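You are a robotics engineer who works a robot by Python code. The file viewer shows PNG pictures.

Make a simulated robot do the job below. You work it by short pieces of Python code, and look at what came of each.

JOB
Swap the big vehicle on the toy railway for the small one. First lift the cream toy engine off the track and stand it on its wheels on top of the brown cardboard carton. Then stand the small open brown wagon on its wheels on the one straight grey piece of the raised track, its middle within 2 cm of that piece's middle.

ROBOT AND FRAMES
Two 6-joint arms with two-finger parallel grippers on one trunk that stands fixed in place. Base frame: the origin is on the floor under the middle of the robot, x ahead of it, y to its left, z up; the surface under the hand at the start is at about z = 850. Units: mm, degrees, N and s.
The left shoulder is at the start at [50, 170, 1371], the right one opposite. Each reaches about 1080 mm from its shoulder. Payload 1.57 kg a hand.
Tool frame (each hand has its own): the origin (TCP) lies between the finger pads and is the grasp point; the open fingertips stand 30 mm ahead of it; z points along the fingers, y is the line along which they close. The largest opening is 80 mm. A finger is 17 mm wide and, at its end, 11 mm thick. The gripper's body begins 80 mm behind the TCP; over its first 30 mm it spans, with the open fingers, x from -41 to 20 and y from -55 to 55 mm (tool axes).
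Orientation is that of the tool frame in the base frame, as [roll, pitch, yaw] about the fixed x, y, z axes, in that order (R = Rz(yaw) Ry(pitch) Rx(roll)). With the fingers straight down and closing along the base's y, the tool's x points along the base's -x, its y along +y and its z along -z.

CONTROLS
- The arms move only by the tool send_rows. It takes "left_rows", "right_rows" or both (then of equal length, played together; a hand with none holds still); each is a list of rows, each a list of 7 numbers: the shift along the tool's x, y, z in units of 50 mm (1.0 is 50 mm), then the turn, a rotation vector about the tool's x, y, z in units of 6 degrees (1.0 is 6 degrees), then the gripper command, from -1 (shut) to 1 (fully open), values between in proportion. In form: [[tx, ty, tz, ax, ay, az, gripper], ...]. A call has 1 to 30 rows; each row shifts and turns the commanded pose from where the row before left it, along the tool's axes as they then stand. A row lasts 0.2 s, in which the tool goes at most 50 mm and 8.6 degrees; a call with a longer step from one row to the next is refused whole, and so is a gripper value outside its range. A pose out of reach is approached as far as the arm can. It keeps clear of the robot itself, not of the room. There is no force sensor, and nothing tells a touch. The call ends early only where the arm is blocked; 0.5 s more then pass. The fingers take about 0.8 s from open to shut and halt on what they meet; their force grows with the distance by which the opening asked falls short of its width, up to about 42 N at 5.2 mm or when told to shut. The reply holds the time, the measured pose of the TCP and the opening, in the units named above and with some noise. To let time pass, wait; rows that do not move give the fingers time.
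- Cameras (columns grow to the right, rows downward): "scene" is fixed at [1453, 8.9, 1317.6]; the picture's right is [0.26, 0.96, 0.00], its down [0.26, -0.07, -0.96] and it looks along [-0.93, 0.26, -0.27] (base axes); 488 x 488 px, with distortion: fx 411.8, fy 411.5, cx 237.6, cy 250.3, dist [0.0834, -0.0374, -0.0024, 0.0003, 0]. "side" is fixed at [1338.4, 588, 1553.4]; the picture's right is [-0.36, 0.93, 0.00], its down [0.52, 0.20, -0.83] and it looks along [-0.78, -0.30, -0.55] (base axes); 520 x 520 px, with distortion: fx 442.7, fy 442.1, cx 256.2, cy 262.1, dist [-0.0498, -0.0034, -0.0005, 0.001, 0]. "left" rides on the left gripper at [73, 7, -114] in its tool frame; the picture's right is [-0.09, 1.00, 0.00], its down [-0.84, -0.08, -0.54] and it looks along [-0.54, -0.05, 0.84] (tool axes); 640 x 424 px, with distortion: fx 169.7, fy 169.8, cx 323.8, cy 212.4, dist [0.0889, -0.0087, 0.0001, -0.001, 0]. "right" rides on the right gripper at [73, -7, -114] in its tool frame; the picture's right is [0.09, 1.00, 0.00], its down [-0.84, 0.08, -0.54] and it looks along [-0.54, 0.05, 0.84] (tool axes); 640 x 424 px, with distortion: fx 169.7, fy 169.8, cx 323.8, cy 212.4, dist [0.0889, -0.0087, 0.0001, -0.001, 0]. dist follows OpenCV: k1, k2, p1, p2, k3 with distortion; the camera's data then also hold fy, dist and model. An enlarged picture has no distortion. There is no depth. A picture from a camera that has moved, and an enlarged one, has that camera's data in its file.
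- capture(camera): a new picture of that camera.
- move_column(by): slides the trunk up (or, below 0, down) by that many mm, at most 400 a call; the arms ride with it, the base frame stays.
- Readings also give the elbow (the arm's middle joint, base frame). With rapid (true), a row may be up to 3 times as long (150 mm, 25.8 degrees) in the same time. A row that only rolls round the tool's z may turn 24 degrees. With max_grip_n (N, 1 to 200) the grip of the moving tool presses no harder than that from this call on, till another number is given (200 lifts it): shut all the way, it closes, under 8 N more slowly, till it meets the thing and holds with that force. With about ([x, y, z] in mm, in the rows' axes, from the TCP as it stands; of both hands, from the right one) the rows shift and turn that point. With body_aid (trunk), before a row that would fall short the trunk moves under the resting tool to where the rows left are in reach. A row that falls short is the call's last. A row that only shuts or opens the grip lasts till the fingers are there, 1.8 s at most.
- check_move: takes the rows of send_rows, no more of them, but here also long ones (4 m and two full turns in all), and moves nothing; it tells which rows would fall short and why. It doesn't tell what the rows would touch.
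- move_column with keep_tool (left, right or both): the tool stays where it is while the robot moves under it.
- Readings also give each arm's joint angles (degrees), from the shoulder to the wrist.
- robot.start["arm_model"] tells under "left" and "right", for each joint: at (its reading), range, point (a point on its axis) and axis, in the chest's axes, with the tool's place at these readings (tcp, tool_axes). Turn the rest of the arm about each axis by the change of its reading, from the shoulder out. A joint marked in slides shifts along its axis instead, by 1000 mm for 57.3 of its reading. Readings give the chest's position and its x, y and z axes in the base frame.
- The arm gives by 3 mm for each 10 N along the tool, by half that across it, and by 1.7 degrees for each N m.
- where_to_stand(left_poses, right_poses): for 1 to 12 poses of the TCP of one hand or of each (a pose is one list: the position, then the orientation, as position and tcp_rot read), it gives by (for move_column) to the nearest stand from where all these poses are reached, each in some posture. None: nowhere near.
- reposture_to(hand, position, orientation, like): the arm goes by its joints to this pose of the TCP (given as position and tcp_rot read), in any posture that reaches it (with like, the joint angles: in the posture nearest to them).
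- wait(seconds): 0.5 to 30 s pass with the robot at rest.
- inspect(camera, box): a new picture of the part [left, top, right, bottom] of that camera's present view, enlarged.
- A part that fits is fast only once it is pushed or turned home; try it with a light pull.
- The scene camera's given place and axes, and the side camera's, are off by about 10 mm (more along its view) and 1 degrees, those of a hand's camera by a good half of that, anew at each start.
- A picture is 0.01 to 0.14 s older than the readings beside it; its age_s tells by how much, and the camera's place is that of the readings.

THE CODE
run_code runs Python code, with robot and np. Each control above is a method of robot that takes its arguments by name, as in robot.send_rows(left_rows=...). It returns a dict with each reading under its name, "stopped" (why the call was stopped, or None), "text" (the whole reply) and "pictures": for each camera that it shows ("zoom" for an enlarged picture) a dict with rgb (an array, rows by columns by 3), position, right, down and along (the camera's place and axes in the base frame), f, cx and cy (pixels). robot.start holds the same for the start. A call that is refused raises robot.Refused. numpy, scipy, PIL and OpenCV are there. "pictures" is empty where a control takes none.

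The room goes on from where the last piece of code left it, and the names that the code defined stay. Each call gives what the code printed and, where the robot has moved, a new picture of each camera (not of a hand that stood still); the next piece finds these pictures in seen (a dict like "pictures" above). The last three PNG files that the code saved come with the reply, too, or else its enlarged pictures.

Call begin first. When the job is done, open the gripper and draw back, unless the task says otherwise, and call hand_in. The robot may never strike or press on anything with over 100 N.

Request:
begin()

```text
The code runs in /workdir/runs/start0.
time_s: 0.0
left_position: [529.8, 510.1, 1150.2]
left_tcp_rot: [179.9, 0.0, 180.0]
left_gripper_width: 79.8
left_joint angles: [35.4, 0.0, 5.7, 4.9, 0.0, -89.9, -35.4]
left_elbow: [444.9, 448.1, 1372.2]
right_position: [656.3, -16.2, 1149.4]
right_tcp_rot: [-180.0, 0.0, -180.0]
right_gripper_width: 80.0
right_joint angles: [-14.1, 0.0, 5.9, 6.9, 0.0, -90.0, 14.1]
right_elbow: [559.5, -43.0, 1374.8]
trunk travel left (down, up): [-876.0, 94.0]
chest position: [2.2, -0.8, 1370.3]
chest axes: [[1.0, 0.0, -0.0012], [0.0, 1.0, -0.0007], [0.0012, 0.0007, 1.0]]
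at 0 s; pictures: scene, right, left, side
```

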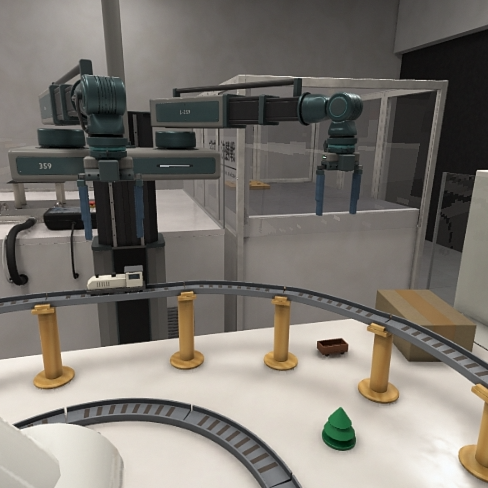

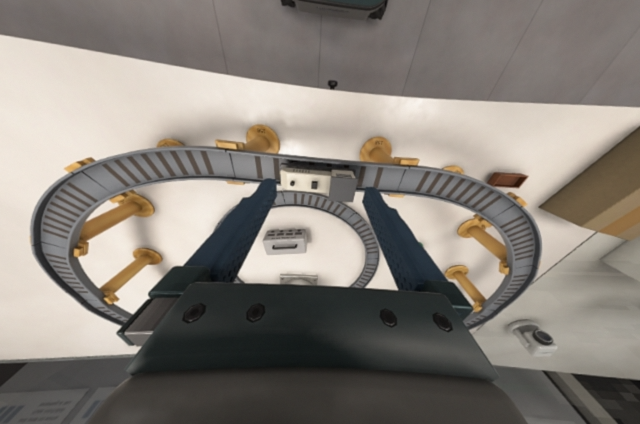

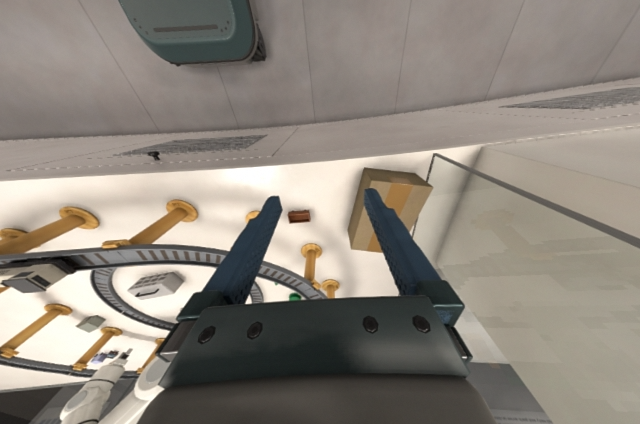

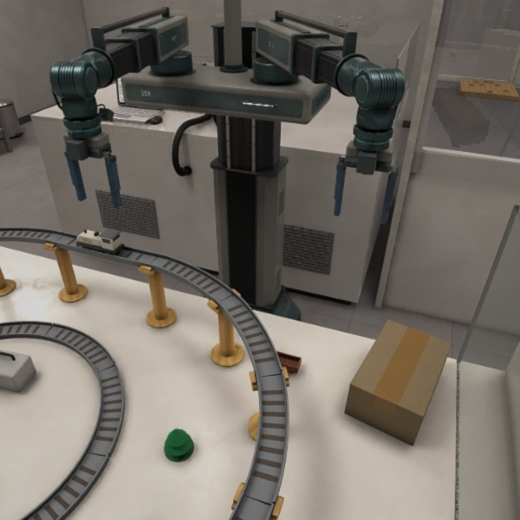

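```python
import json
print({k:(v if k not in('pictures','text') else None) for k,v in robot.start.items()})
for c,p in robot.start['pictures'].items():
    print(c,{k:v for k,v in p.items() if k!='rgb'})
from PIL import Image
def save(p,name): Image.fromarray(p['rgb']).save(name)
z1=robot.inspect(camera='scene',box=[60,230,200,370])['pictures']['zoom']
z2=robot.inspect(camera='side',box=[50,190,170,310])['pictures']['zoom']
z3=robot.inspect(camera='right',box=[220,120,420,250])['pictures']['zoom']
for z in (z1,z2,z3): print({k:v for k,v in z.items() if k!='rgb'}, z['rgb'].shape)
```

```text
{'stopped': None, 'text': None, 'time_s': 0.0, 'left_position': [529.8, 510.1, 1150.2], 'left_tcp_rot': [179.9, 0.0, 180.0], 'left_gripper_width': 79.8, 'left_joint angles': [35.4, 0.0, 5.7, 4.9, 0.0, -89.9, -35.4], 'left_elbow': [444.9, 448.1, 1372.2], 'right_position': [656.3, -16.2, 1149.4], 'right_tcp_rot': [-180.0, 0.0, -180.0], 'right_gripper_width': 80.0, 'right_joint angles': [-14.1, 0.0, 5.9, 6.9, 0.0, -90.0, 14.1], 'right_elbow': [559.5, -43.0, 1374.8], 'trunk travel left (down, up)': [-876.0, 94.0], 'chest position': [2.2, -0.8, 1370.3], 'chest axes': [[1.0, 0.0, -0.0012], [0.0, 1.0, -0.0007], [0.0012, 0.0007, 1.0]], 'pictures': None, 'arm_model': {'left': {'at': [35.39, 0.0, 5.71, 4.89, 0.01, -89.95, -35.39], 'range': [[-107.0, 107.0], [0.0, 0.0], [0.0, 14.0], [0.0, 14.0], [-164.0, 164.0], [-115.0, 115.0], [-172.0, 172.0]], 'point': [[48.5, 169.1, -109.1], [48.3, 169.0, 0.9], [357.8, 388.8, 1.4], [443.7, 449.9, 1.6], [443.7, 449.9, 1.6], [525.3, 507.8, 1.7], [525.4, 507.9, -63.3]], 'axis': [[-0.0012, -0.0007, 1.0], [0.0, 0.0, 0.0], [0.8152, 0.5792, 0.0014], [0.8152, 0.5792, 0.0014], [-0.8152, -0.5792, -0.0014], [0.5792, -0.8152, 0.0003], [-0.0021, -0.0011, 1.0]], 'slides':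 [False, False, True, True, False, False, False], 'tcp': [525.7, 508.1, -218.3], 'tool_axes': [[-1.0, 0.0, -0.0021], [0.0, 1.0, 0.0011], [0.0021, 0.0011, -1.0]]}, 'right': {'at': [-14.15, 0.01, 5.9, 6.91, -0.01, -89.99, 14.14], 'range': [[-107.0, 107.0], [0.0, 0.0], [0.0, 14.0], [0.0, 14.0], [-164.0, 164.0], [-115.0, 115.0], [-172.0, 172.0]], 'point': [[48.5, -170.9, -109.3], [48.3, -171.0, 0.7], [419.8, -77.4, 1.2], [556.1, -43.1, 1.4], [556.1, -43.1, 1.4], [653.0, -18.6, 1.5], [653.1, -18.6, -63.5]], 'axis': [[0.0012, 0.0007, -1.0], [0.0, 0.0, 0.0], [0.9697, 0.2444, 0.0014], [0.9697, 0.2444, 0.0014], [0.9697, 0.2444, 0.0014], [0.2444, -0.9697, -0.0003], [0.0014, 0.0007, -1.0]], 'slides': [False, False, True, True, False, False, False], 'tcp': [653.3, -18.5, -218.5], 'tool_axes': [[-1.0, 0.0, -0.0014], [0.0, 1.0, 0.0007], [0.0014, 0.0007, -1.0]]}}}
scene {'position': array([1453. ,    8.9, 1317.6]), 'right': array([0.2649, 0.9643, 0.    ]), 'down': array([ 0.259 , -0.0712, -0.9632]), 'along': array([-0.9288,  0.2552, -0.2686]), 'f': 411.8, 'cx': 237.6, 'cy': 250.3, 'fy': 411.5, 'dist': array([ 0.0834, -0.0374, -0.0024,  0.0003,  0.    ]), 'model': 'radial', 'age_s': 0.044}
right {'position': array([ 583. ,  -23.8, 1261.7]), 'right': array([-0.091 ,  0.9958, -0.0023]), 'down': array([0.837 , 0.0778, 0.5417]), 'along': array([ 0.5396,  0.0475, -0.8406]), 'f': 169.7, 'cx': 323.8, 'cy': 212.4, 'fy': 169.8, 'dist': array([ 0.0889, -0.0087,  0.0001, -0.001 ,  0.    ]), 'model': 'radial', 'age_s': 0.038}
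left {'position': array([ 457.1,  517.1, 1263.8]), 'right': array([9.210e-02, 9.957e-01, 4.000e-04]), 'down': array([ 0.8368, -0.0776,  0.542 ]), 'along': array([ 0.5397, -0.0496, -0.8404]), 'f': 169.7, 'cx': 323.8, 'cy': 212.4, 'fy': 169.8, 'dist': array([ 0.0889, -0.0087,  0.0001, -0.001 ,  0.    ]), 'model': 'radial', 'age_s': 0.021}
side {'position': array([1338.4,  588. , 1553.4]), 'right': array([-0.356 ,  0.9345,  0.    ]), 'down': array([ 0.5172,  0.1971, -0.8328]), 'along': array([-0.7783, -0.2965, -0.5535]), 'f': 442.7, 'cx': 256.2, 'cy': 262.1, 'fy': 442.1, 'dist': array([-0.0498, -0.0034, -0.0005,  0.001 ,  0.    ]), 'model': 'radial', 'age_s': 0.035}
{'position': array([1453. ,    8.9, 1317.6]), 'right': array([0.2649, 0.9643, 0.    ]), 'down': array([ 0.259 , -0.0712, -0.9632]), 'along': array([-0.9288,  0.2552, -0.2686]), 'f': 1440.8, 'cx': 615.8, 'cy': 70.9, 'age_s': 0.044} (488, 488, 3)
{'position': array([1338.4,  588. , 1553.4]), 'right': array([-0.356 ,  0.9345,  0.    ]), 'down': array([ 0.5172,  0.1971, -0.8328]), 'along': array([-0.7783, -0.2965, -0.5535]), 'f': 1876.3, 'cx': 886.2, 'cy': 311.8, 'age_s': 0.035} (520, 520, 3)
{'position': array([ 583. ,  -23.8, 1261.7]), 'right': array([-0.091 ,  0.9958, -0.0023]), 'down': array([0.837 , 0.0778, 0.5417]), 'along': array([ 0.5396,  0.0475, -0.8406]), 'f': 559.6, 'cx': 330.9, 'cy': 298.0, 'age_s': 0.038} (422, 640, 3)
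at 0 s; pictures: 002_zoom.png, 003_zoom.png, 004_zoom.png
```

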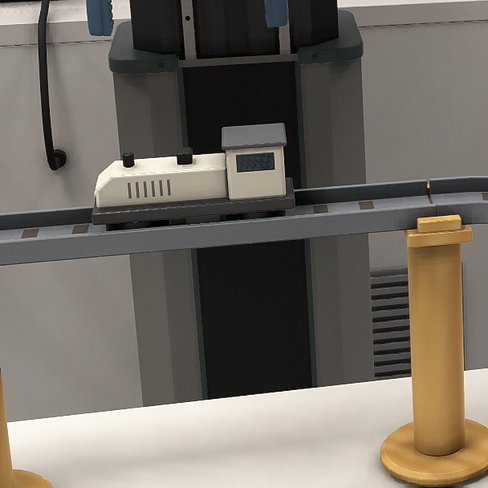

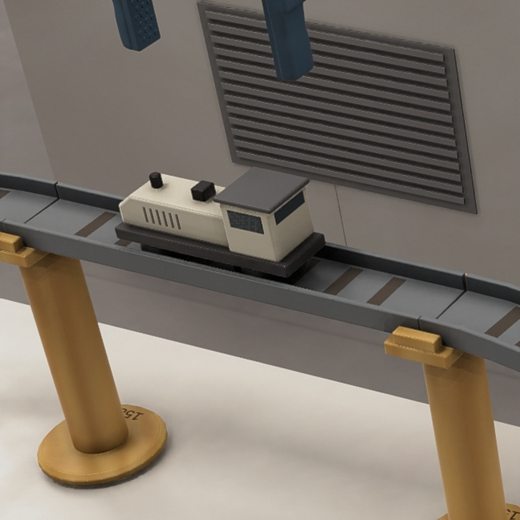

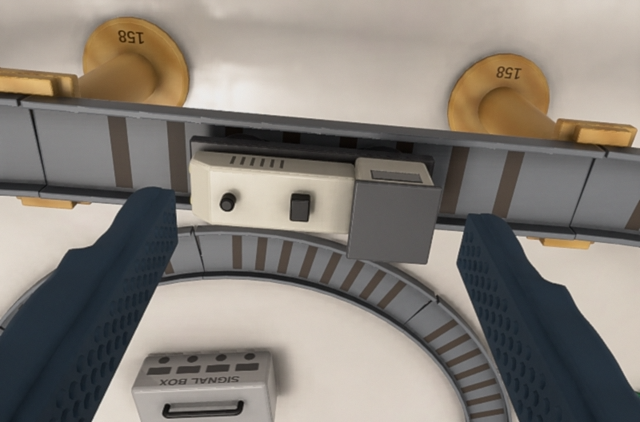

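```python
import cv2
from scipy.spatial.transform import Rotation as Rot
def ray(p,u,v):
    fx=p['f']; fy=p.get('fy',fx)
    if 'dist' in p and p['dist'] is not None:
        K=np.array([[fx,0,p['cx']],[0,fy,p['cy']],[0,0,1]])
        xy=cv2.undistortPointsIter(np.array([[[u,v]]],float),K,np.array(p['dist'],float),None,None,(3,100,1e-9))[0,0]
    else: xy=np.array([(u-p['cx'])/fx,(v-p['cy'])/fy])
    d=xy[0]*np.array(p['right'])+xy[1]*np.array(p['down'])+np.array(p['along'])
    return np.array(p['position'],float), d/np.linalg.norm(d)
def onz(p,u,v,z):
    o,d=ray(p,u,v); return o+d*(z-o[2])/d[2]
def tri(*obs):
    A=np.zeros((3,3));b=np.zeros(3);R=[]
    for p,u,v in obs:
        o,d=ray(p,u,v);M=np.eye(3)-np.outer(d,d);A+=M;b+=M@o;R.append((o,M))
    x=np.linalg.solve(A,b)
    return x.round(1),[round(float(np.linalg.norm(M@(x-o))),1) for o,M in R]
def proj(p,X):
    X=np.array(X,float)-np.array(p['position'])
    c=np.array([X@p['right'],X@p['down'],X@p['along']])
    fx=p['f']; fy=p.get('fy',fx)
    K=np.array([[fx,0,p['cx']],[0,fy,p['cy']],[0,0,1]])
    d=np.array(p.get('dist',np.zeros(5)),float)
    return cv2.projectPoints(c.reshape(1,3),np.zeros(3),np.zeros(3),K,d)[0][0,0]
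print('chimney',tri((z1,128,155),(z2,155,177),(z3,228,203)))
print('dome',tri((z1,184,150),(z2,203,187),(z3,300,210)))
print('roof corners',tri((z1,222,147),(z2,214,199),(z3,347,259)),tri((z1,286,143),(z2,273,212),(z3,428,264)),tri((z1,283,124),(z2,309,180),(z3,440,187)),tri((z1,221,128),(z2,252,167),(z3,355,180)))
print('joints near(+x)',tri((z2,420,318),(z3,573,239)), 'far', tri((z1,430,181),(z2,465,275),(z3,606,150)), tri((z2,56,183),(z3,20,98)))
w1=robot.inspect(camera='scene',box=[300,270,488,400])['pictures']['zoom']
w2=robot.inspect(camera='side',box=[260,300,470,460])['pictures']['zoom']
w3=robot.inspect(camera='left',box=[270,150,450,270])['pictures']['zoom']
```

```text
chimney (array([ 676. ,  -57.2, 1068.7]), [8.1, 12.6, 6.9])
dome (array([ 675.6,  -28.8, 1068.8]), [8.6, 11.4, 6.1])
roof corners (array([ 691.9,   -8.9, 1074.1]), [8.8, 11.2, 5.8]) (array([ 691.1,   24.2, 1073. ]), [9.2, 10.0, 5.3]) (array([ 658.9,   23.1, 1074.2]), [10.3, 10.1, 5.5]) (array([ 659.3,   -9.5, 1075.4]), [9.5, 11.4, 5.8])
joints near(+x) (array([ 690.4,   94.4, 1031.4]), [2.9, 2.9]) far (array([ 652.4,  103.3, 1029.8]), [12.1, 9.5, 6.5]) (array([ 653.8, -152.9, 1033.6]), [11.3, 11.3])
at 0 s; pictures: 005_zoom.png, 006_zoom.png, 007_zoom.png
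```

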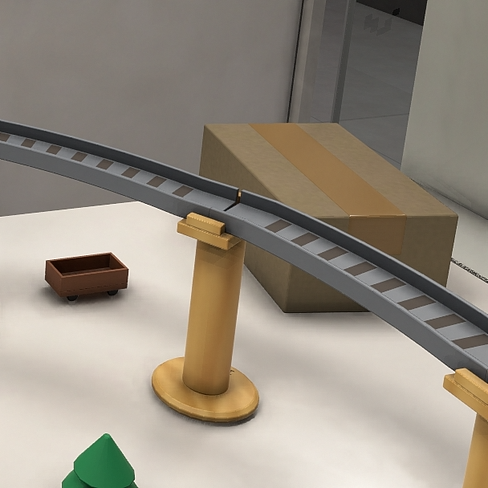

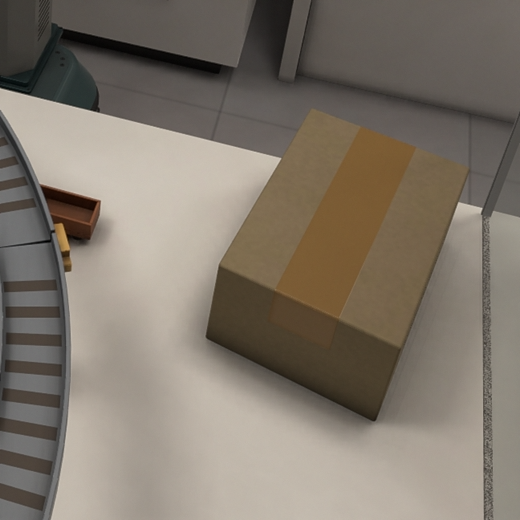

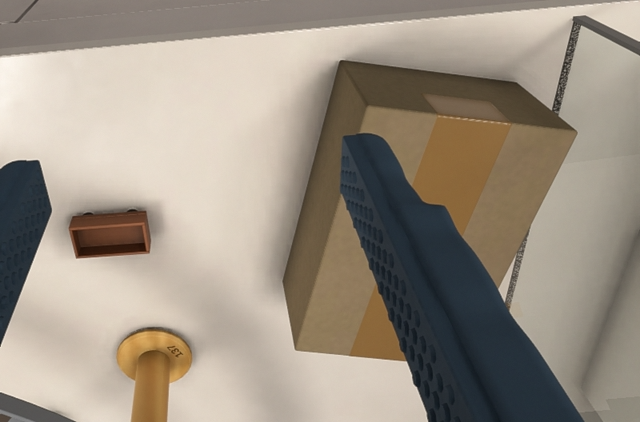

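```python
print('carton top', tri((w1,204,125),(w2,313,109),(w3,366,106)), tri((w1,337,123),(w2,469,170),(w3,577,131)), tri((w2,220,265),(w3,295,349)), tri((w1,458,215),(w2,402,347)))
print('carton bottom', tri((w1,284,312),(w2,207,338),(w3,283,283)))
print('wagon', tri((w1,128,269),(w2,94,213),(w3,150,251)), tri((w1,111,252),(w2,101,201),(w3,148,221)), tri((w1,45,261),(w3,71,230)), tri((w1,61,278),(w3,77,258)))
for rows in ([[0,0,2,0,0,0,1]], [[0,0,-1,0,0,0,1]], [[0,0,0,0,0,15,1]],[[0,0,0,0,0,-15,1]]):
    print(robot.check_move(right_rows=rows)['text'])
print(robot.where_to_stand(left_poses=[[675,-25,1060,180,0,90]])['text'])
print(robot.where_to_stand(left_poses=[[580,450,870,180,0,90]])['text'])
print(robot.where_to_stand(right_poses=[[600,650,1000,180,0,90]])['text'])
print(robot.where_to_stand(left_poses=[[600,650,1000,180,0,90]])['text'])
```

```text
carton top (array([597.2, 600.6, 944.5]), [8.1, 6.9, 2.4]) (array([625.7, 725.2, 942.7]), [8.1, 6.7, 4.0]) (array([783.2, 556.7, 941.6]), [1.5, 1.5]) (array([818.5, 684.5, 942.9]), [6.0, 6.0])
carton bottom (array([789. , 558.6, 859.2]), [5.4, 5.4, 1.1])
wagon (array([726.6, 451.6, 885.1]), [9.6, 11.6, 3.4]) (array([701.8, 452.2, 882.5]), [5.0, 8.5, 4.7]) (array([704. , 396.1, 879.7]), [0.7, 0.7]) (array([731.6, 395.9, 878.8]), [0.2, 0.2])
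right hand would fall short: row 1 (row 1: the arm can't take that pose from this posture; short by 99.0 mm and 0.0 degrees; the last pose is in reach with the trunk moved by -100.0 mm; with body_aid the robot looks for a place from which the rows are in reach)
right hand would fall short: row 1 (row 1: the arm can't take that pose from this posture; short by 51.0 mm and 0.0 degrees; the last pose is in reach with the trunk moved by 50.0 mm; with body_aid the robot looks for a place from which the rows are in reach)
every row is in reach
every row is in reach
by: None
by: None
by: None
by: None
at 0 s; pictures: scene, side
```

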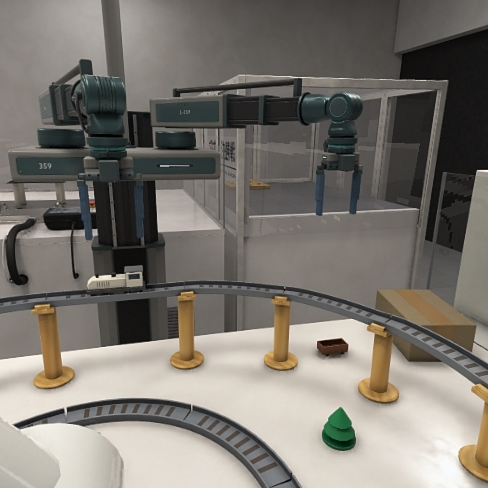

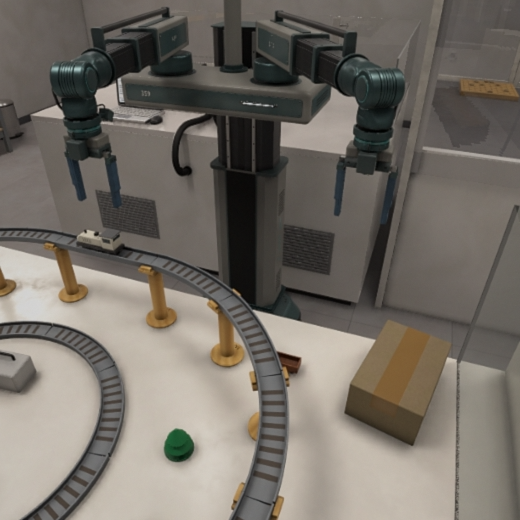

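```python
S=robot.start['pictures']
for uv in [(0,36),(160,63),(320,88),(480,100),(639,106)]: print('edge R',onz(S['right'],*uv,855).round())
for uv in [(0,182),(160,172),(320,160),(430,152)]: print('edge L',onz(S['left'],*uv,855).round())
print('glass', [onz(S['side'],*uv,855).round() for uv in [(457,385),(457,515)]])
def ortho(p,z,x0,x1,y0,y1,s=1.0):
    xs=np.arange(x0,x1,s); ys=np.arange(y0,y1,s)
    X,Y=np.meshgrid(xs,ys,indexing='ij')
    P=np.stack([X,Y,np.full_like(X,z,dtype=float)],-1).reshape(-1,3)-np.array(p['position'])
    c=np.stack([P@p['right'],P@p['down'],P@p['along']],-1)
    x=c[:,0]/c[:,2];y=c[:,1]/c[:,2];r2=x*x+y*y
    d=np.array(p.get('dist',np.zeros(5)),float)
    k=1+d[0]*r2+d[1]*r2**2+d[4]*r2**3
    xd=x*k+2*d[2]*x*y+d[3]*(r2+2*x*x); yd=y*k+d[2]*(r2+2*y*y)+2*d[3]*x*y
    u=xd*p['f']+p['cx']; v=yd*p.get('fy',p['f'])+p['cy']
    bad=(c[:,2]<=0)|(r2>5); u[bad]=-10
    return cv2.remap(p['rgb'],u.reshape(X.shape).astype('f4'),v.reshape(X.shape).astype('f4'),cv2.INTER_CUBIC)
def grid(im,x0,y0,s,step=100):
    im=im.copy()
    for x in range(int(np.ceil(x0/step)*step),int(x0+im.shape[0]*s),step):
        r=int(round((x-x0)/s)); cv2.line(im,(0,r),(im.shape[1],r),(255,0,0),1); cv2.putText(im,str(x),(2,r-2),0,0.4,(0,0,255),1)
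    for y in range(int(np.ceil(y0/step)*step),int(y0+im.shape[1]*s),step):
        c=int(round((y-y0)/s)); cv2.line(im,(c,0),(c,im.shape[0]),(255,0,0),1); cv2.putText(im,str(y),(c+2,12),0,0.4,(0,0,255),1)
    return im
Image.fromarray(grid(ortho(S['side'],1015,400,1200,-400,900,1.5),400,-400,1.5)).save('o1.png')
Image.fromarray(grid(ortho(S['left'],855,400,1200,-400,900,1.5),400,-400,1.5)).save('o2.png')
Image.fromarray(grid(ortho(S['right'],1025,400,1200,-600,700,1.5),400,-600,1.5)).save('o3.png')
print(robot.where_to_stand(left_poses=[[675,-25,1150,180,0,90]])['text'])
print(robot.where_to_stand(left_poses=[[675,-25,1150,180,0,-90]])['text'])
print(robot.where_to_stand(left_poses=[[675,-25,1050,180,0,-90]])['text'])
```

```text
edge R [ 570. -522.  855.]
edge R [ 568. -306.  855.]
edge R [567. -33. 855.]
edge R [566. 269. 855.]
edge R [565. 544. 855.]
edge L [ 574. -213.  855.]
edge L [572. 122. 855.]
edge L [571. 498. 855.]
edge L [580. 747. 855.]
glass [array([633., 755., 855.]), array([911., 759., 855.])]
by: None
by: None
by: None
at 0 s; pictures: scene, side, o1.png, o2.png, o3.png
```

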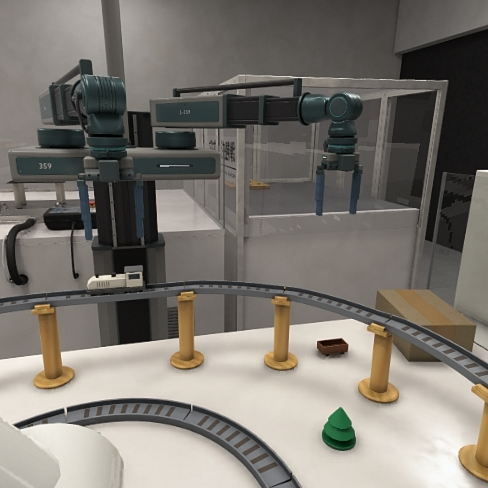

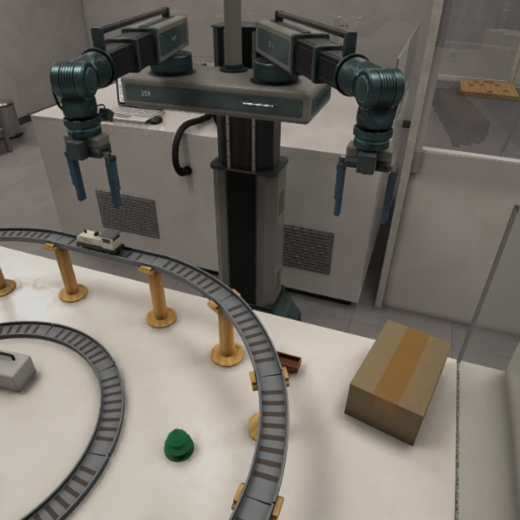

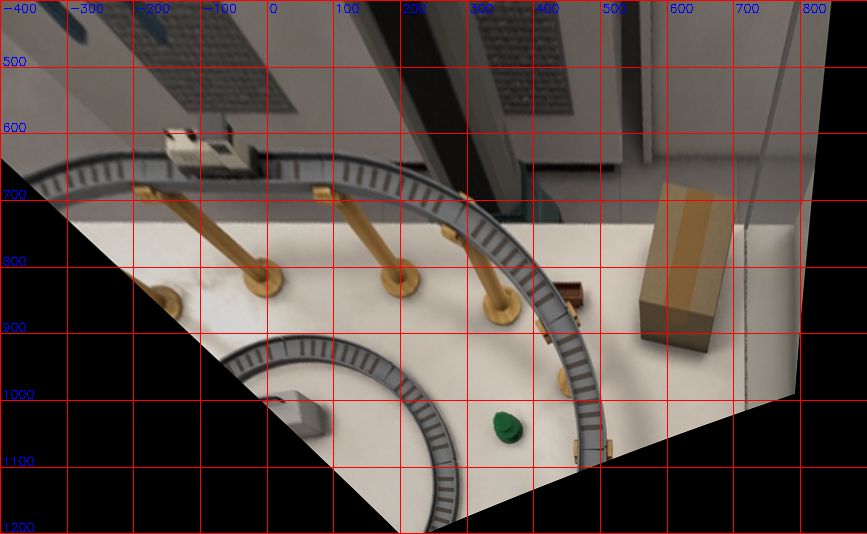

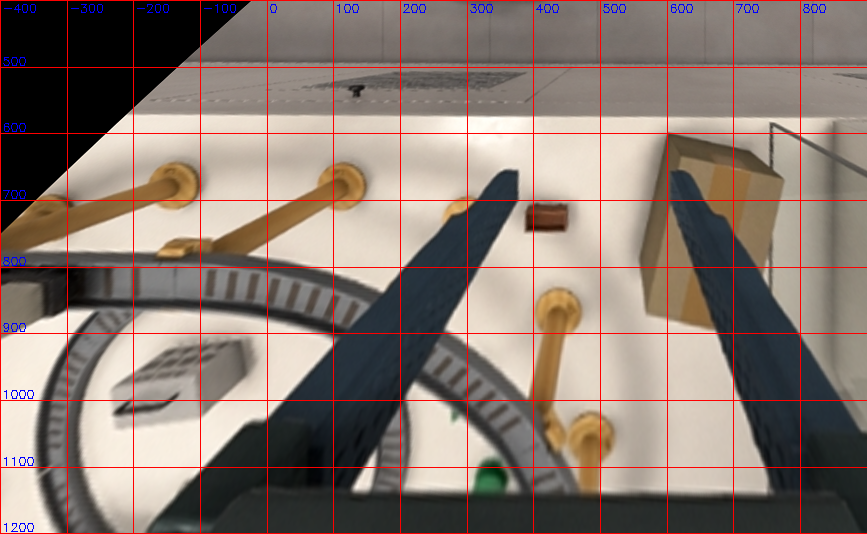

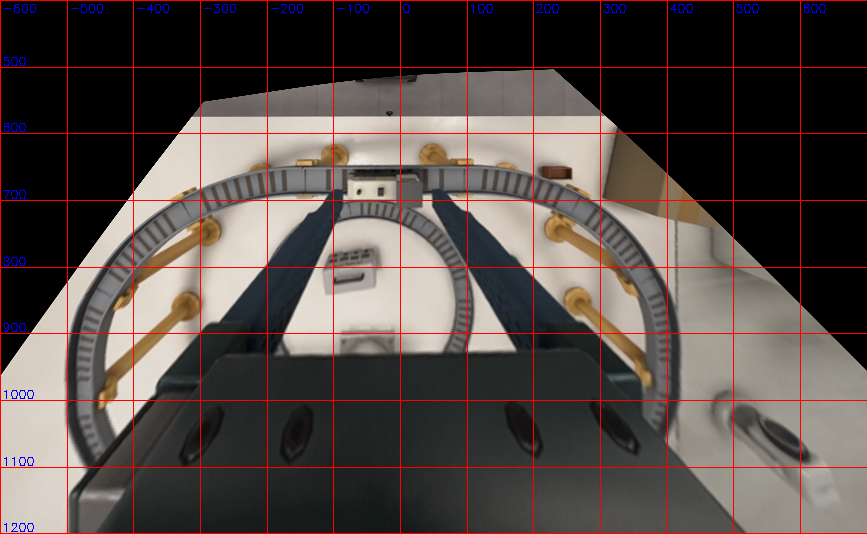

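```python
state={'r':robot.start}
grip={'left':1.0,'right':1.0}
def upd(r):
    state['r']=r
    if r.get('stopped'): print('STOPPED',r['stopped'])
    return r
def pose(h):
    r=state['r']; return np.array(r[h+'_position'],float), Rot.from_euler('xyz',r[h+'_tcp_rot'],degrees=True)
def show():
    r=state['r']
    for h in('left','right'): print(h,r[h+'_position'],r[h+'_tcp_rot'],r[h+'_gripper_width'],r[h+'_joint angles'])
    print('t',r['time_s'],'trunk',r['trunk travel left (down, up)'])
def mkrows(h,xy=None,dyaw=0,step=30,astep=6,g=None,ease=True):
    p,R=pose(h)
    d=np.zeros(3)
    if xy is not None: d[:2]=np.array(xy[:2])-p[:2]
    n=int(max(1,np.ceil(np.linalg.norm(d)/step),np.ceil(abs(dyaw)/astep)))
    if ease and n>1:
        n=min(int(np.ceil(n*1.3))+1,30)
        w=np.minimum(1,np.minimum(np.arange(1,n+1),np.arange(n,0,-1))/3.0)
    else: w=np.ones(n)
    w=w/w.sum()
    g=grip[h] if g is None else g
    # planar moves only: use the yaw of the tool
    xa=R.apply([1,0,0]); yaw=np.degrees(np.arctan2(xa[1],xa[0]))
    rows=[]
    for k in w:
        Rk=Rot.from_euler('xyz',[180,0,yaw],degrees=True)
        t=Rk.inv().apply(d*k)/50
        rows.append([float(t[0]),float(t[1]),0.0,0.0,0.0,float(-dyaw*k/6),float(g)])
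        yaw+=dyaw*k
    return rows
def go(h,xy=None,dyaw=0,step=30,astep=6,check=True,**kw):
    rows=mkrows(h,xy,dyaw,step,astep)
    if check:
        t=robot.check_move(**{h+'_rows':rows})['text']
        if 'every row is in reach' not in t:
            print('CHECK:',t); return None
    return upd(robot.send_rows(**{h+'_rows':rows},**kw))
def col(by): return upd(robot.move_column(by=float(by)))
def cap(c): return robot.capture(camera=c)['pictures'][c]
def zoom(c,box): return robot.inspect(camera=c,box=[int(b) for b in box])['pictures']['zoom']
r=go('right',(620,-130)); show()
R1=cap('right'); zR1=zoom('right',[250,100,560,290])
r=go('right',(480,-200)); show()
R2=cap('right')
r=go('right',(340,-480)); show()
```

```text
left [529.9, 509.9, 1150.3] [-180.0, -0.1, 180.0] 79.8 [35.4, 0.0, 5.7, 4.9, 0.0, -90.0, -35.4]
right [620.1, -130.9, 1150.3] [-180.0, 0.0, -180.0] 80.0 [-3.9, 0.0, 4.4, 5.3, 0.0, -90.0, 3.9]
t 1.9 trunk [-876.0, 94.0]
left [529.6, 509.9, 1150.5] [179.9, -0.1, 180.0] 79.8 [35.4, 0.0, 5.7, 4.9, 0.0, -90.0, -35.4]
right [478.4, -201.6, 1151.0] [-179.9, 0.0, -180.0] 80.0 [4.3, 0.0, 0.3, 1.2, 0.0, -90.1, -4.3]
t 4.8 trunk [-876.0, 94.0]
CHECK: right hand would fall short: row 5, 6, 8 (row 5: joint 2, 3 at its end (1 is at the shoulder); short by 11.0 mm and 0.0 degrees; another posture of the arm reaches the last pose; with body_aid the robot looks for a place from which the rows are in reach)
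left [529.6, 509.9, 1150.5] [179.9, -0.1, 180.0] 79.8 [35.4, 0.0, 5.7, 4.9, 0.0, -90.0, -35.4]
right [478.4, -201.6, 1151.0] [-179.9, 0.0, -180.0] 80.0 [4.3, 0.0, 0.3, 1.2, 0.0, -90.1, -4.3]
t 4.8 trunk [-876.0, 94.0]
at 5 s; pictures: scene, right, side, 024_zoom.png
```

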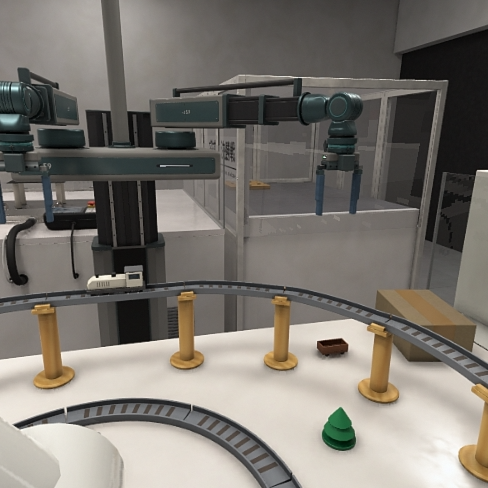

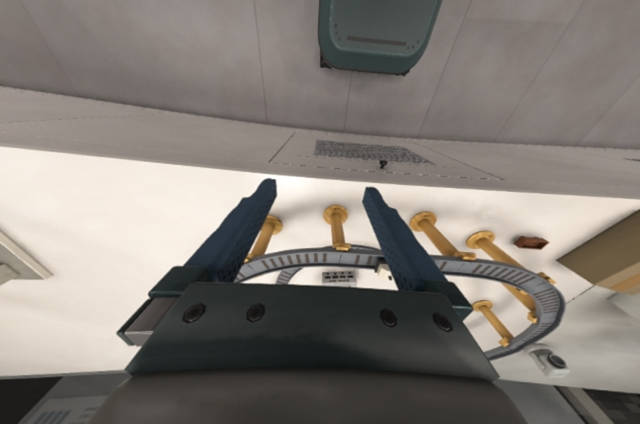

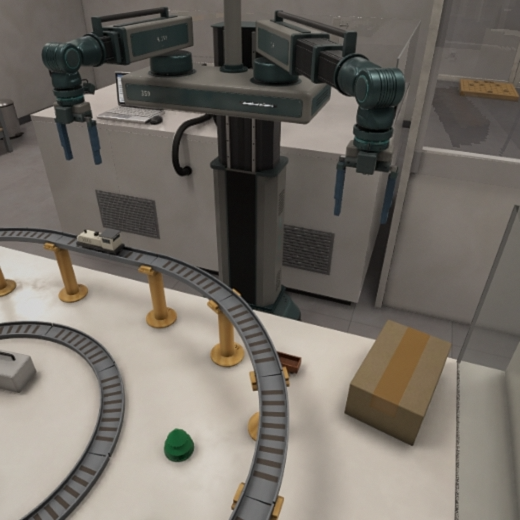

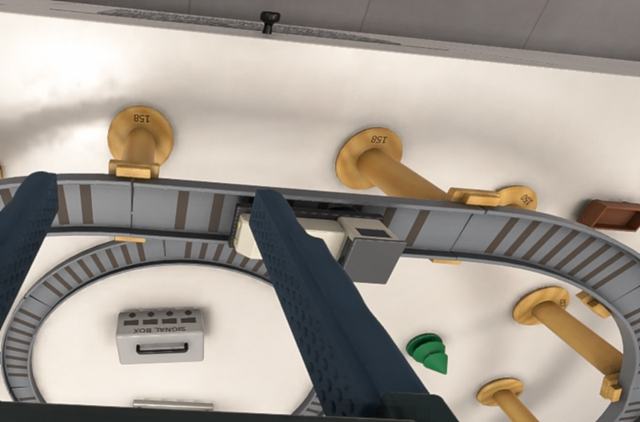

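```python
r=go('right',(410,-440)); show()
views=[]
def view(box,c='left'):
    z=zoom(c,box); z=dict(z); z['tcp']=pose(c) if c in('left','right') else None; z['cam']=c; views.append(z); print('view',len(views)-1,c,z['position'],z['f'],z['rgb'].shape); return z
def boxat(c,X,w,p=None):
    p=cap(c) if p is None else p
    H,W=p['rgb'].shape[:2]; h=w*H/W
    u,v=proj(p,X)
    l=np.clip(u-w/2,0,W-w); t=np.clip(v-h/2,0,H-h)
    return [l,t,l+w,t+h]
r=go('left',(720,424)); show()
view(boxat('left',[730,424,900],240))
view(boxat('left',[716,424,870],107))
```

```text
left [529.2, 508.1, 1150.0] [179.9, -0.1, 180.0] 79.8 [35.4, 0.0, 5.7, 4.9, 0.0, -90.0, -35.4]
right [410.7, -439.3, 1150.1] [-180.0, 0.0, -180.0] 80.0 [36.9, 0.0, 1.0, 1.8, 0.0, -90.0, -36.9]
t 8.0 trunk [-876.0, 94.0]
left [720.0, 423.9, 1149.0] [-179.9, -0.2, -180.0] 79.8 [20.9, 0.0, 9.4, 8.6, 0.0, -90.1, -20.9]
right [411.1, -439.3, 1149.9] [-180.0, 0.0, -180.0] 80.0 [36.9, 0.0, 1.0, 1.8, -0.1, -90.0, -36.9]
t 10.5 trunk [-876.0, 94.0]
view 0 left [ 646.3  432.6 1262.1] 470.6 (422, 640, 3)
view 1 left [ 646.3  432.6 1262.1] 1027.4 (422, 640, 3)
at 10 s; pictures: scene, right, left, side, 035_zoom.png, 037_zoom.png
```

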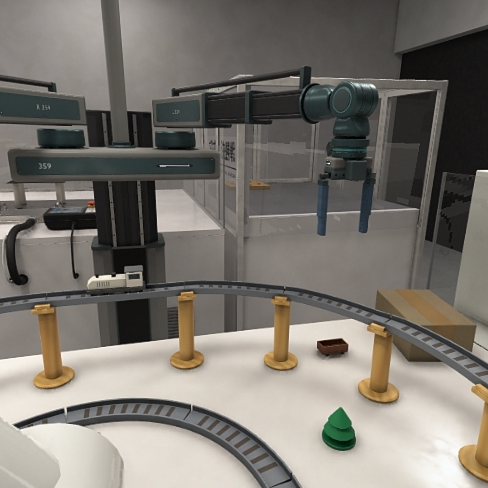

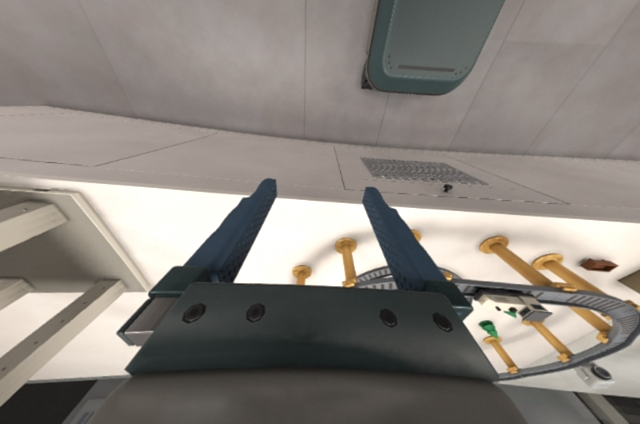

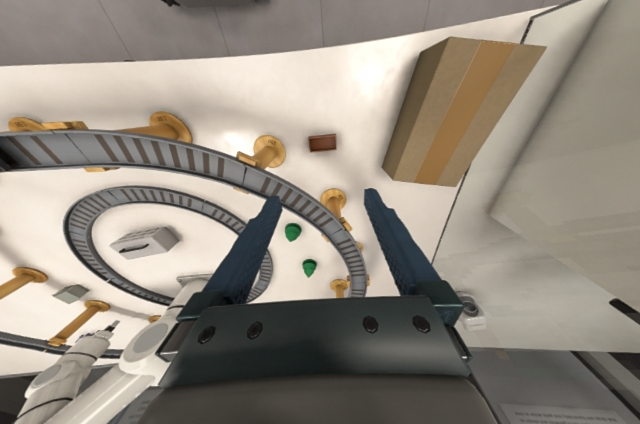

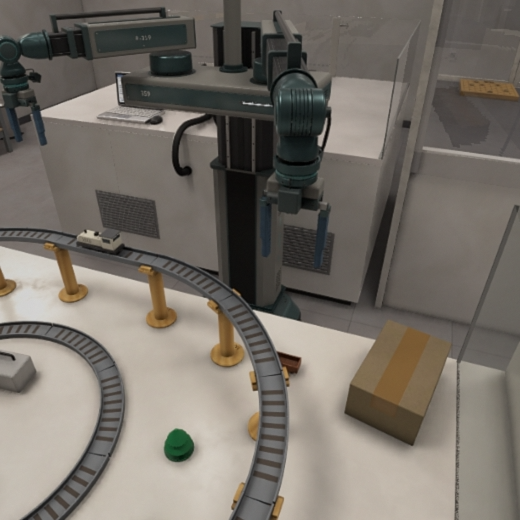

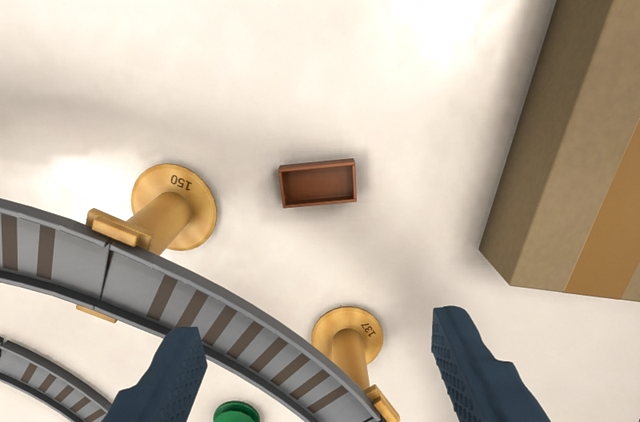

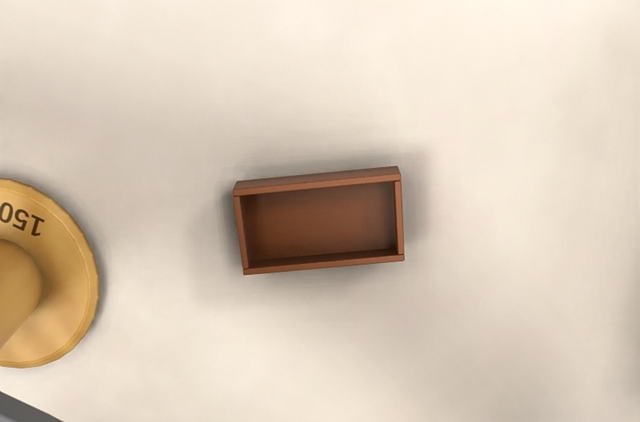

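```python
r=go('left',(720,500),dyaw=-90); show()
view(boxat('left',[730,400,900],200))
r=go('left',(720,340),dyaw=90); r=go('left',(720,340),dyaw=90); show()
view(boxat('left',[730,400,900],200))
```

```text
left [719.1, 501.2, 1149.9] [-180.0, 0.0, 90.2] 79.8 [26.4, 0.0, 10.2, 9.5, -0.1, -90.0, -116.2]
right [411.0, -439.2, 1150.0] [-179.9, 0.0, -180.0] 80.0 [36.9, 0.0, 1.0, 1.8, -0.1, -90.0, -36.9]
t 15.1 trunk [-876.0, 94.0]
view 2 left [ 726.7  574.7 1262.4] 548.5 (422, 640, 3)
left [721.0, 340.1, 1150.2] [179.9, -0.1, -90.0] 79.8 [14.3, 0.0, 8.6, 8.0, 0.1, -90.2, 75.8]
right [411.1, -439.4, 1149.8] [-180.0, 0.0, -180.0] 80.0 [36.9, 0.0, 1.0, 1.8, -0.1, -90.0, -36.9]
t 24.3 trunk [-876.0, 94.0]
view 3 left [ 716.   267.3 1264. ] 552.8 (422, 640, 3)
at 24 s; pictures: scene, left, side, 042_zoom.png, 048_zoom.png
```

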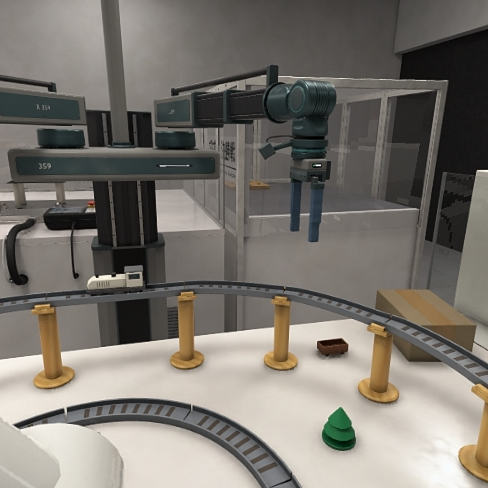

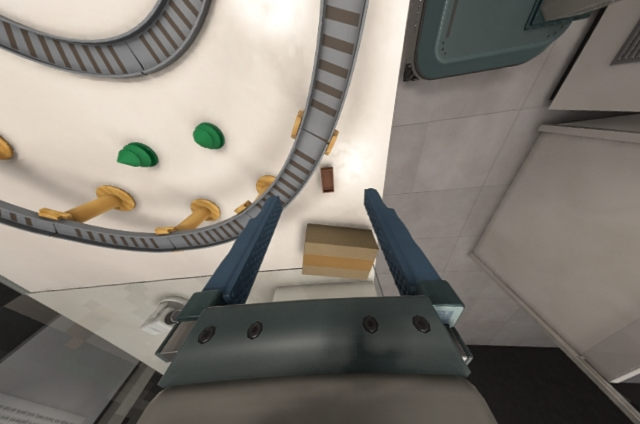

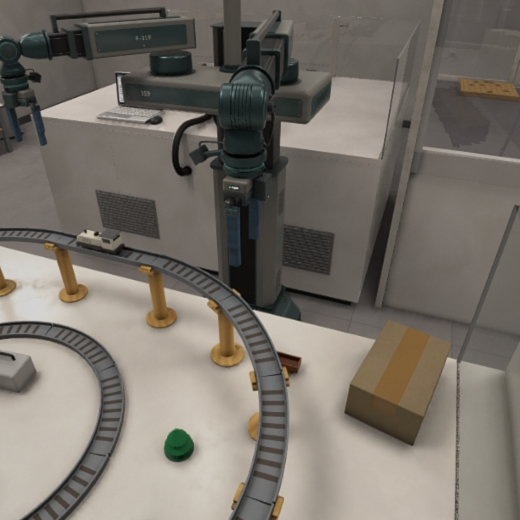

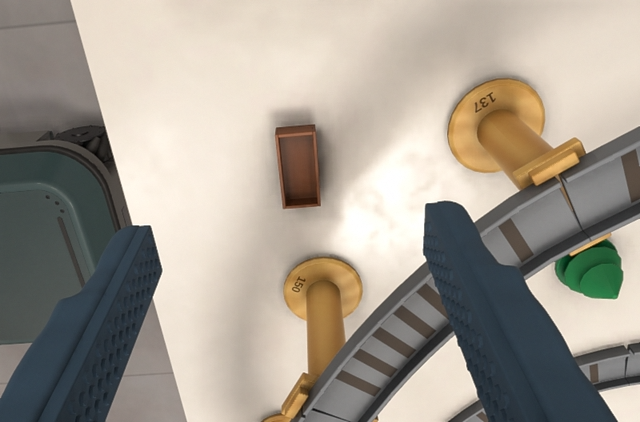

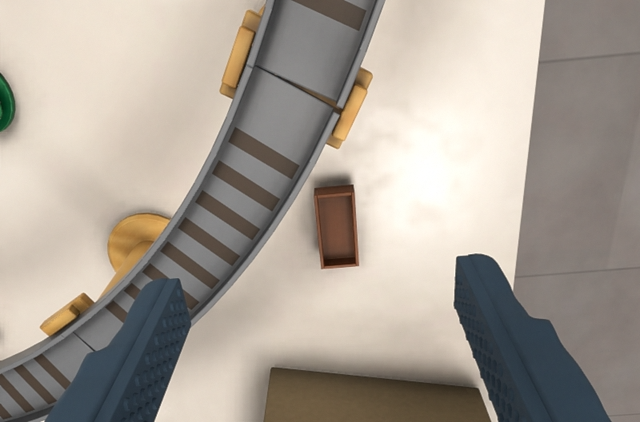

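```python
r=go('left',(672,100)); show()
view(boxat('left',[672,30,1040],300))
r=go('left',(672,-25)); show()
view(boxat('left',[672,-25,1040],300))
view(boxat('left',[672,-25,1060],150))
```

```text
left [671.0, 101.3, 1149.1] [179.9, 0.0, -90.0] 79.8 [-6.3, 0.0, 6.7, 6.1, 0.1, -90.1, 96.4]
right [410.9, -440.7, 1150.5] [-180.0, 0.0, -180.0] 80.0 [36.9, 0.0, 1.0, 1.8, -0.1, -90.0, -36.9]
t 27.2 trunk [-876.0, 94.0]
view 4 left [ 665.7   28.8 1263.9] 383.4 (422, 640, 3)
left [672.9, -26.1, 1149.8] [179.9, 0.0, -90.0] 79.8 [-17.4, 0.0, 7.5, 6.9, 0.1, -90.1, 107.4]
right [410.9, -441.0, 1150.4] [-180.0, 0.0, -180.0] 80.0 [36.9, 0.0, 1.0, 1.8, -0.1, -90.0, -36.9]
t 29.1 trunk [-876.0, 94.0]
view 5 left [ 666.8  -98.1 1264.2] 375.3 (422, 640, 3)
view 6 left [ 666.8  -98.1 1264.2] 736.1 (422, 640, 3)
at 29 s; pictures: scene, left, side, 053_zoom.png, 057_zoom.png, 059_zoom.png
```

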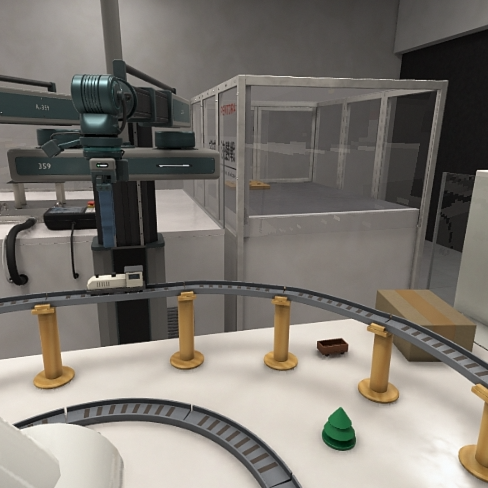

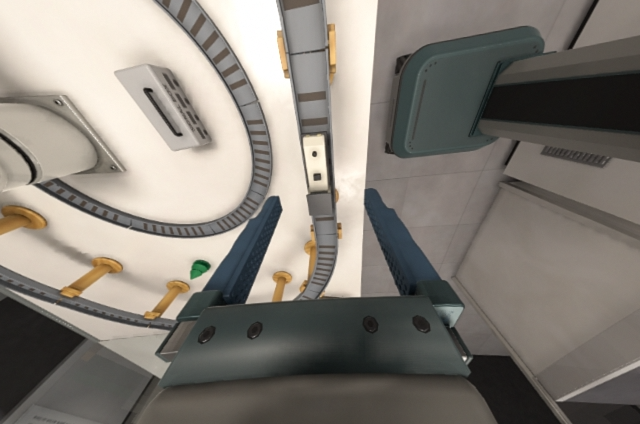

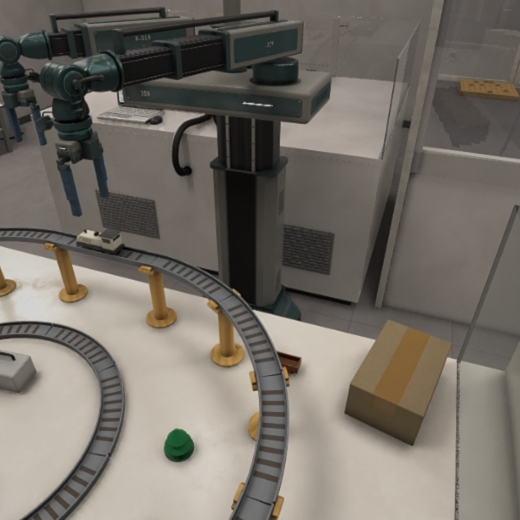

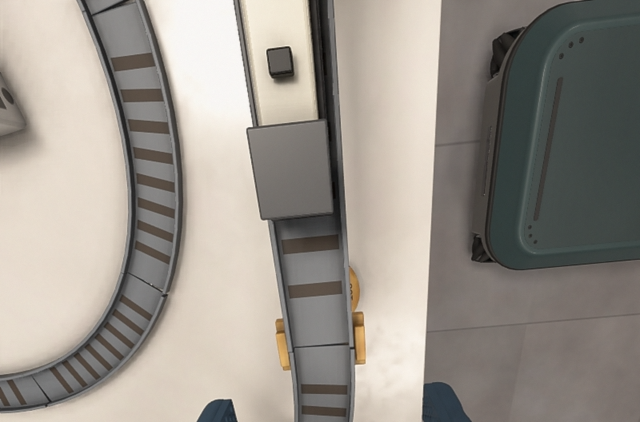

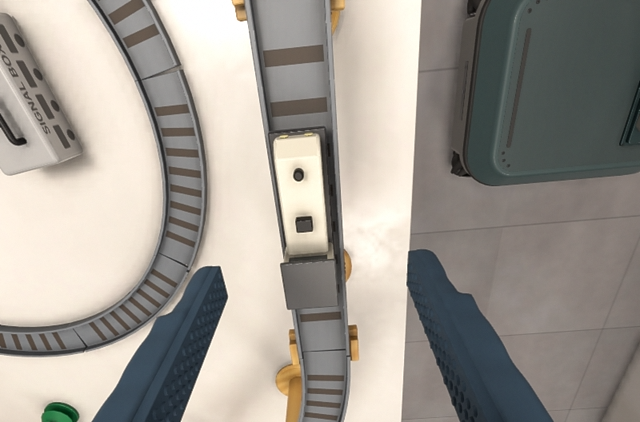

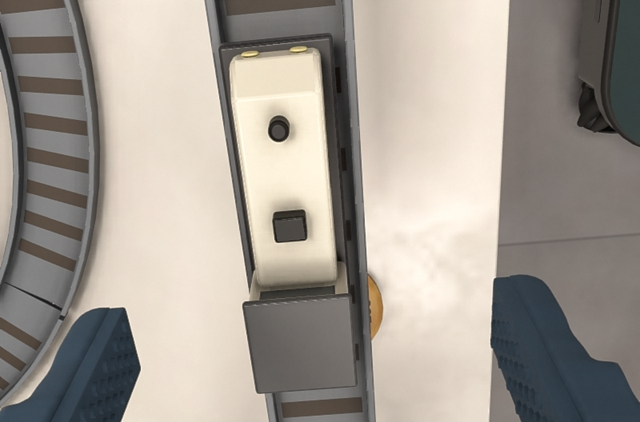

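```python
r=go('left',(672,-90))
view(boxat('left',[672,-80,1040],300))
r=go('left',(640,-20),dyaw=-90); show()
view(boxat('left',[672,-20,1040],220))
r=go('left',(672,-25),dyaw=-90); show()
view(boxat('left',[672,0,1040],300))
```

```text
view 7 left [ 665.6 -161.6 1263.9] 374.0 (422, 640, 3)
left [639.3, -19.6, 1149.2] [-180.0, -0.1, 179.9] 79.8 [-17.8, 0.0, 6.5, 6.0, 0.0, -90.0, 17.7]
right [410.8, -440.9, 1150.5] [-180.0, 0.0, -180.0] 80.0 [36.9, 0.0, 1.0, 1.8, -0.1, -90.0, -36.9]
t 35.0 trunk [-876.0, 94.0]
view 8 left [ 568.8  -13.7 1263.1] 501.3 (422, 640, 3)
left [672.5, -27.2, 1148.6] [179.9, -0.4, 89.9] 79.8 [-17.5, 0.0, 7.4, 7.0, -0.3, -90.0, -72.6]
right [410.9, -440.9, 1150.4] [-180.0, 0.0, -180.0] 80.0 [36.9, 0.0, 1.0, 1.8, -0.1, -90.0, -36.9]
t 39.5 trunk [-876.0, 94.0]
view 9 left [ 679.7   46.6 1264.6] 380.7 (422, 640, 3)
at 39 s; pictures: scene, left, side, 064_zoom.png, 068_zoom.png, 072_zoom.png
```

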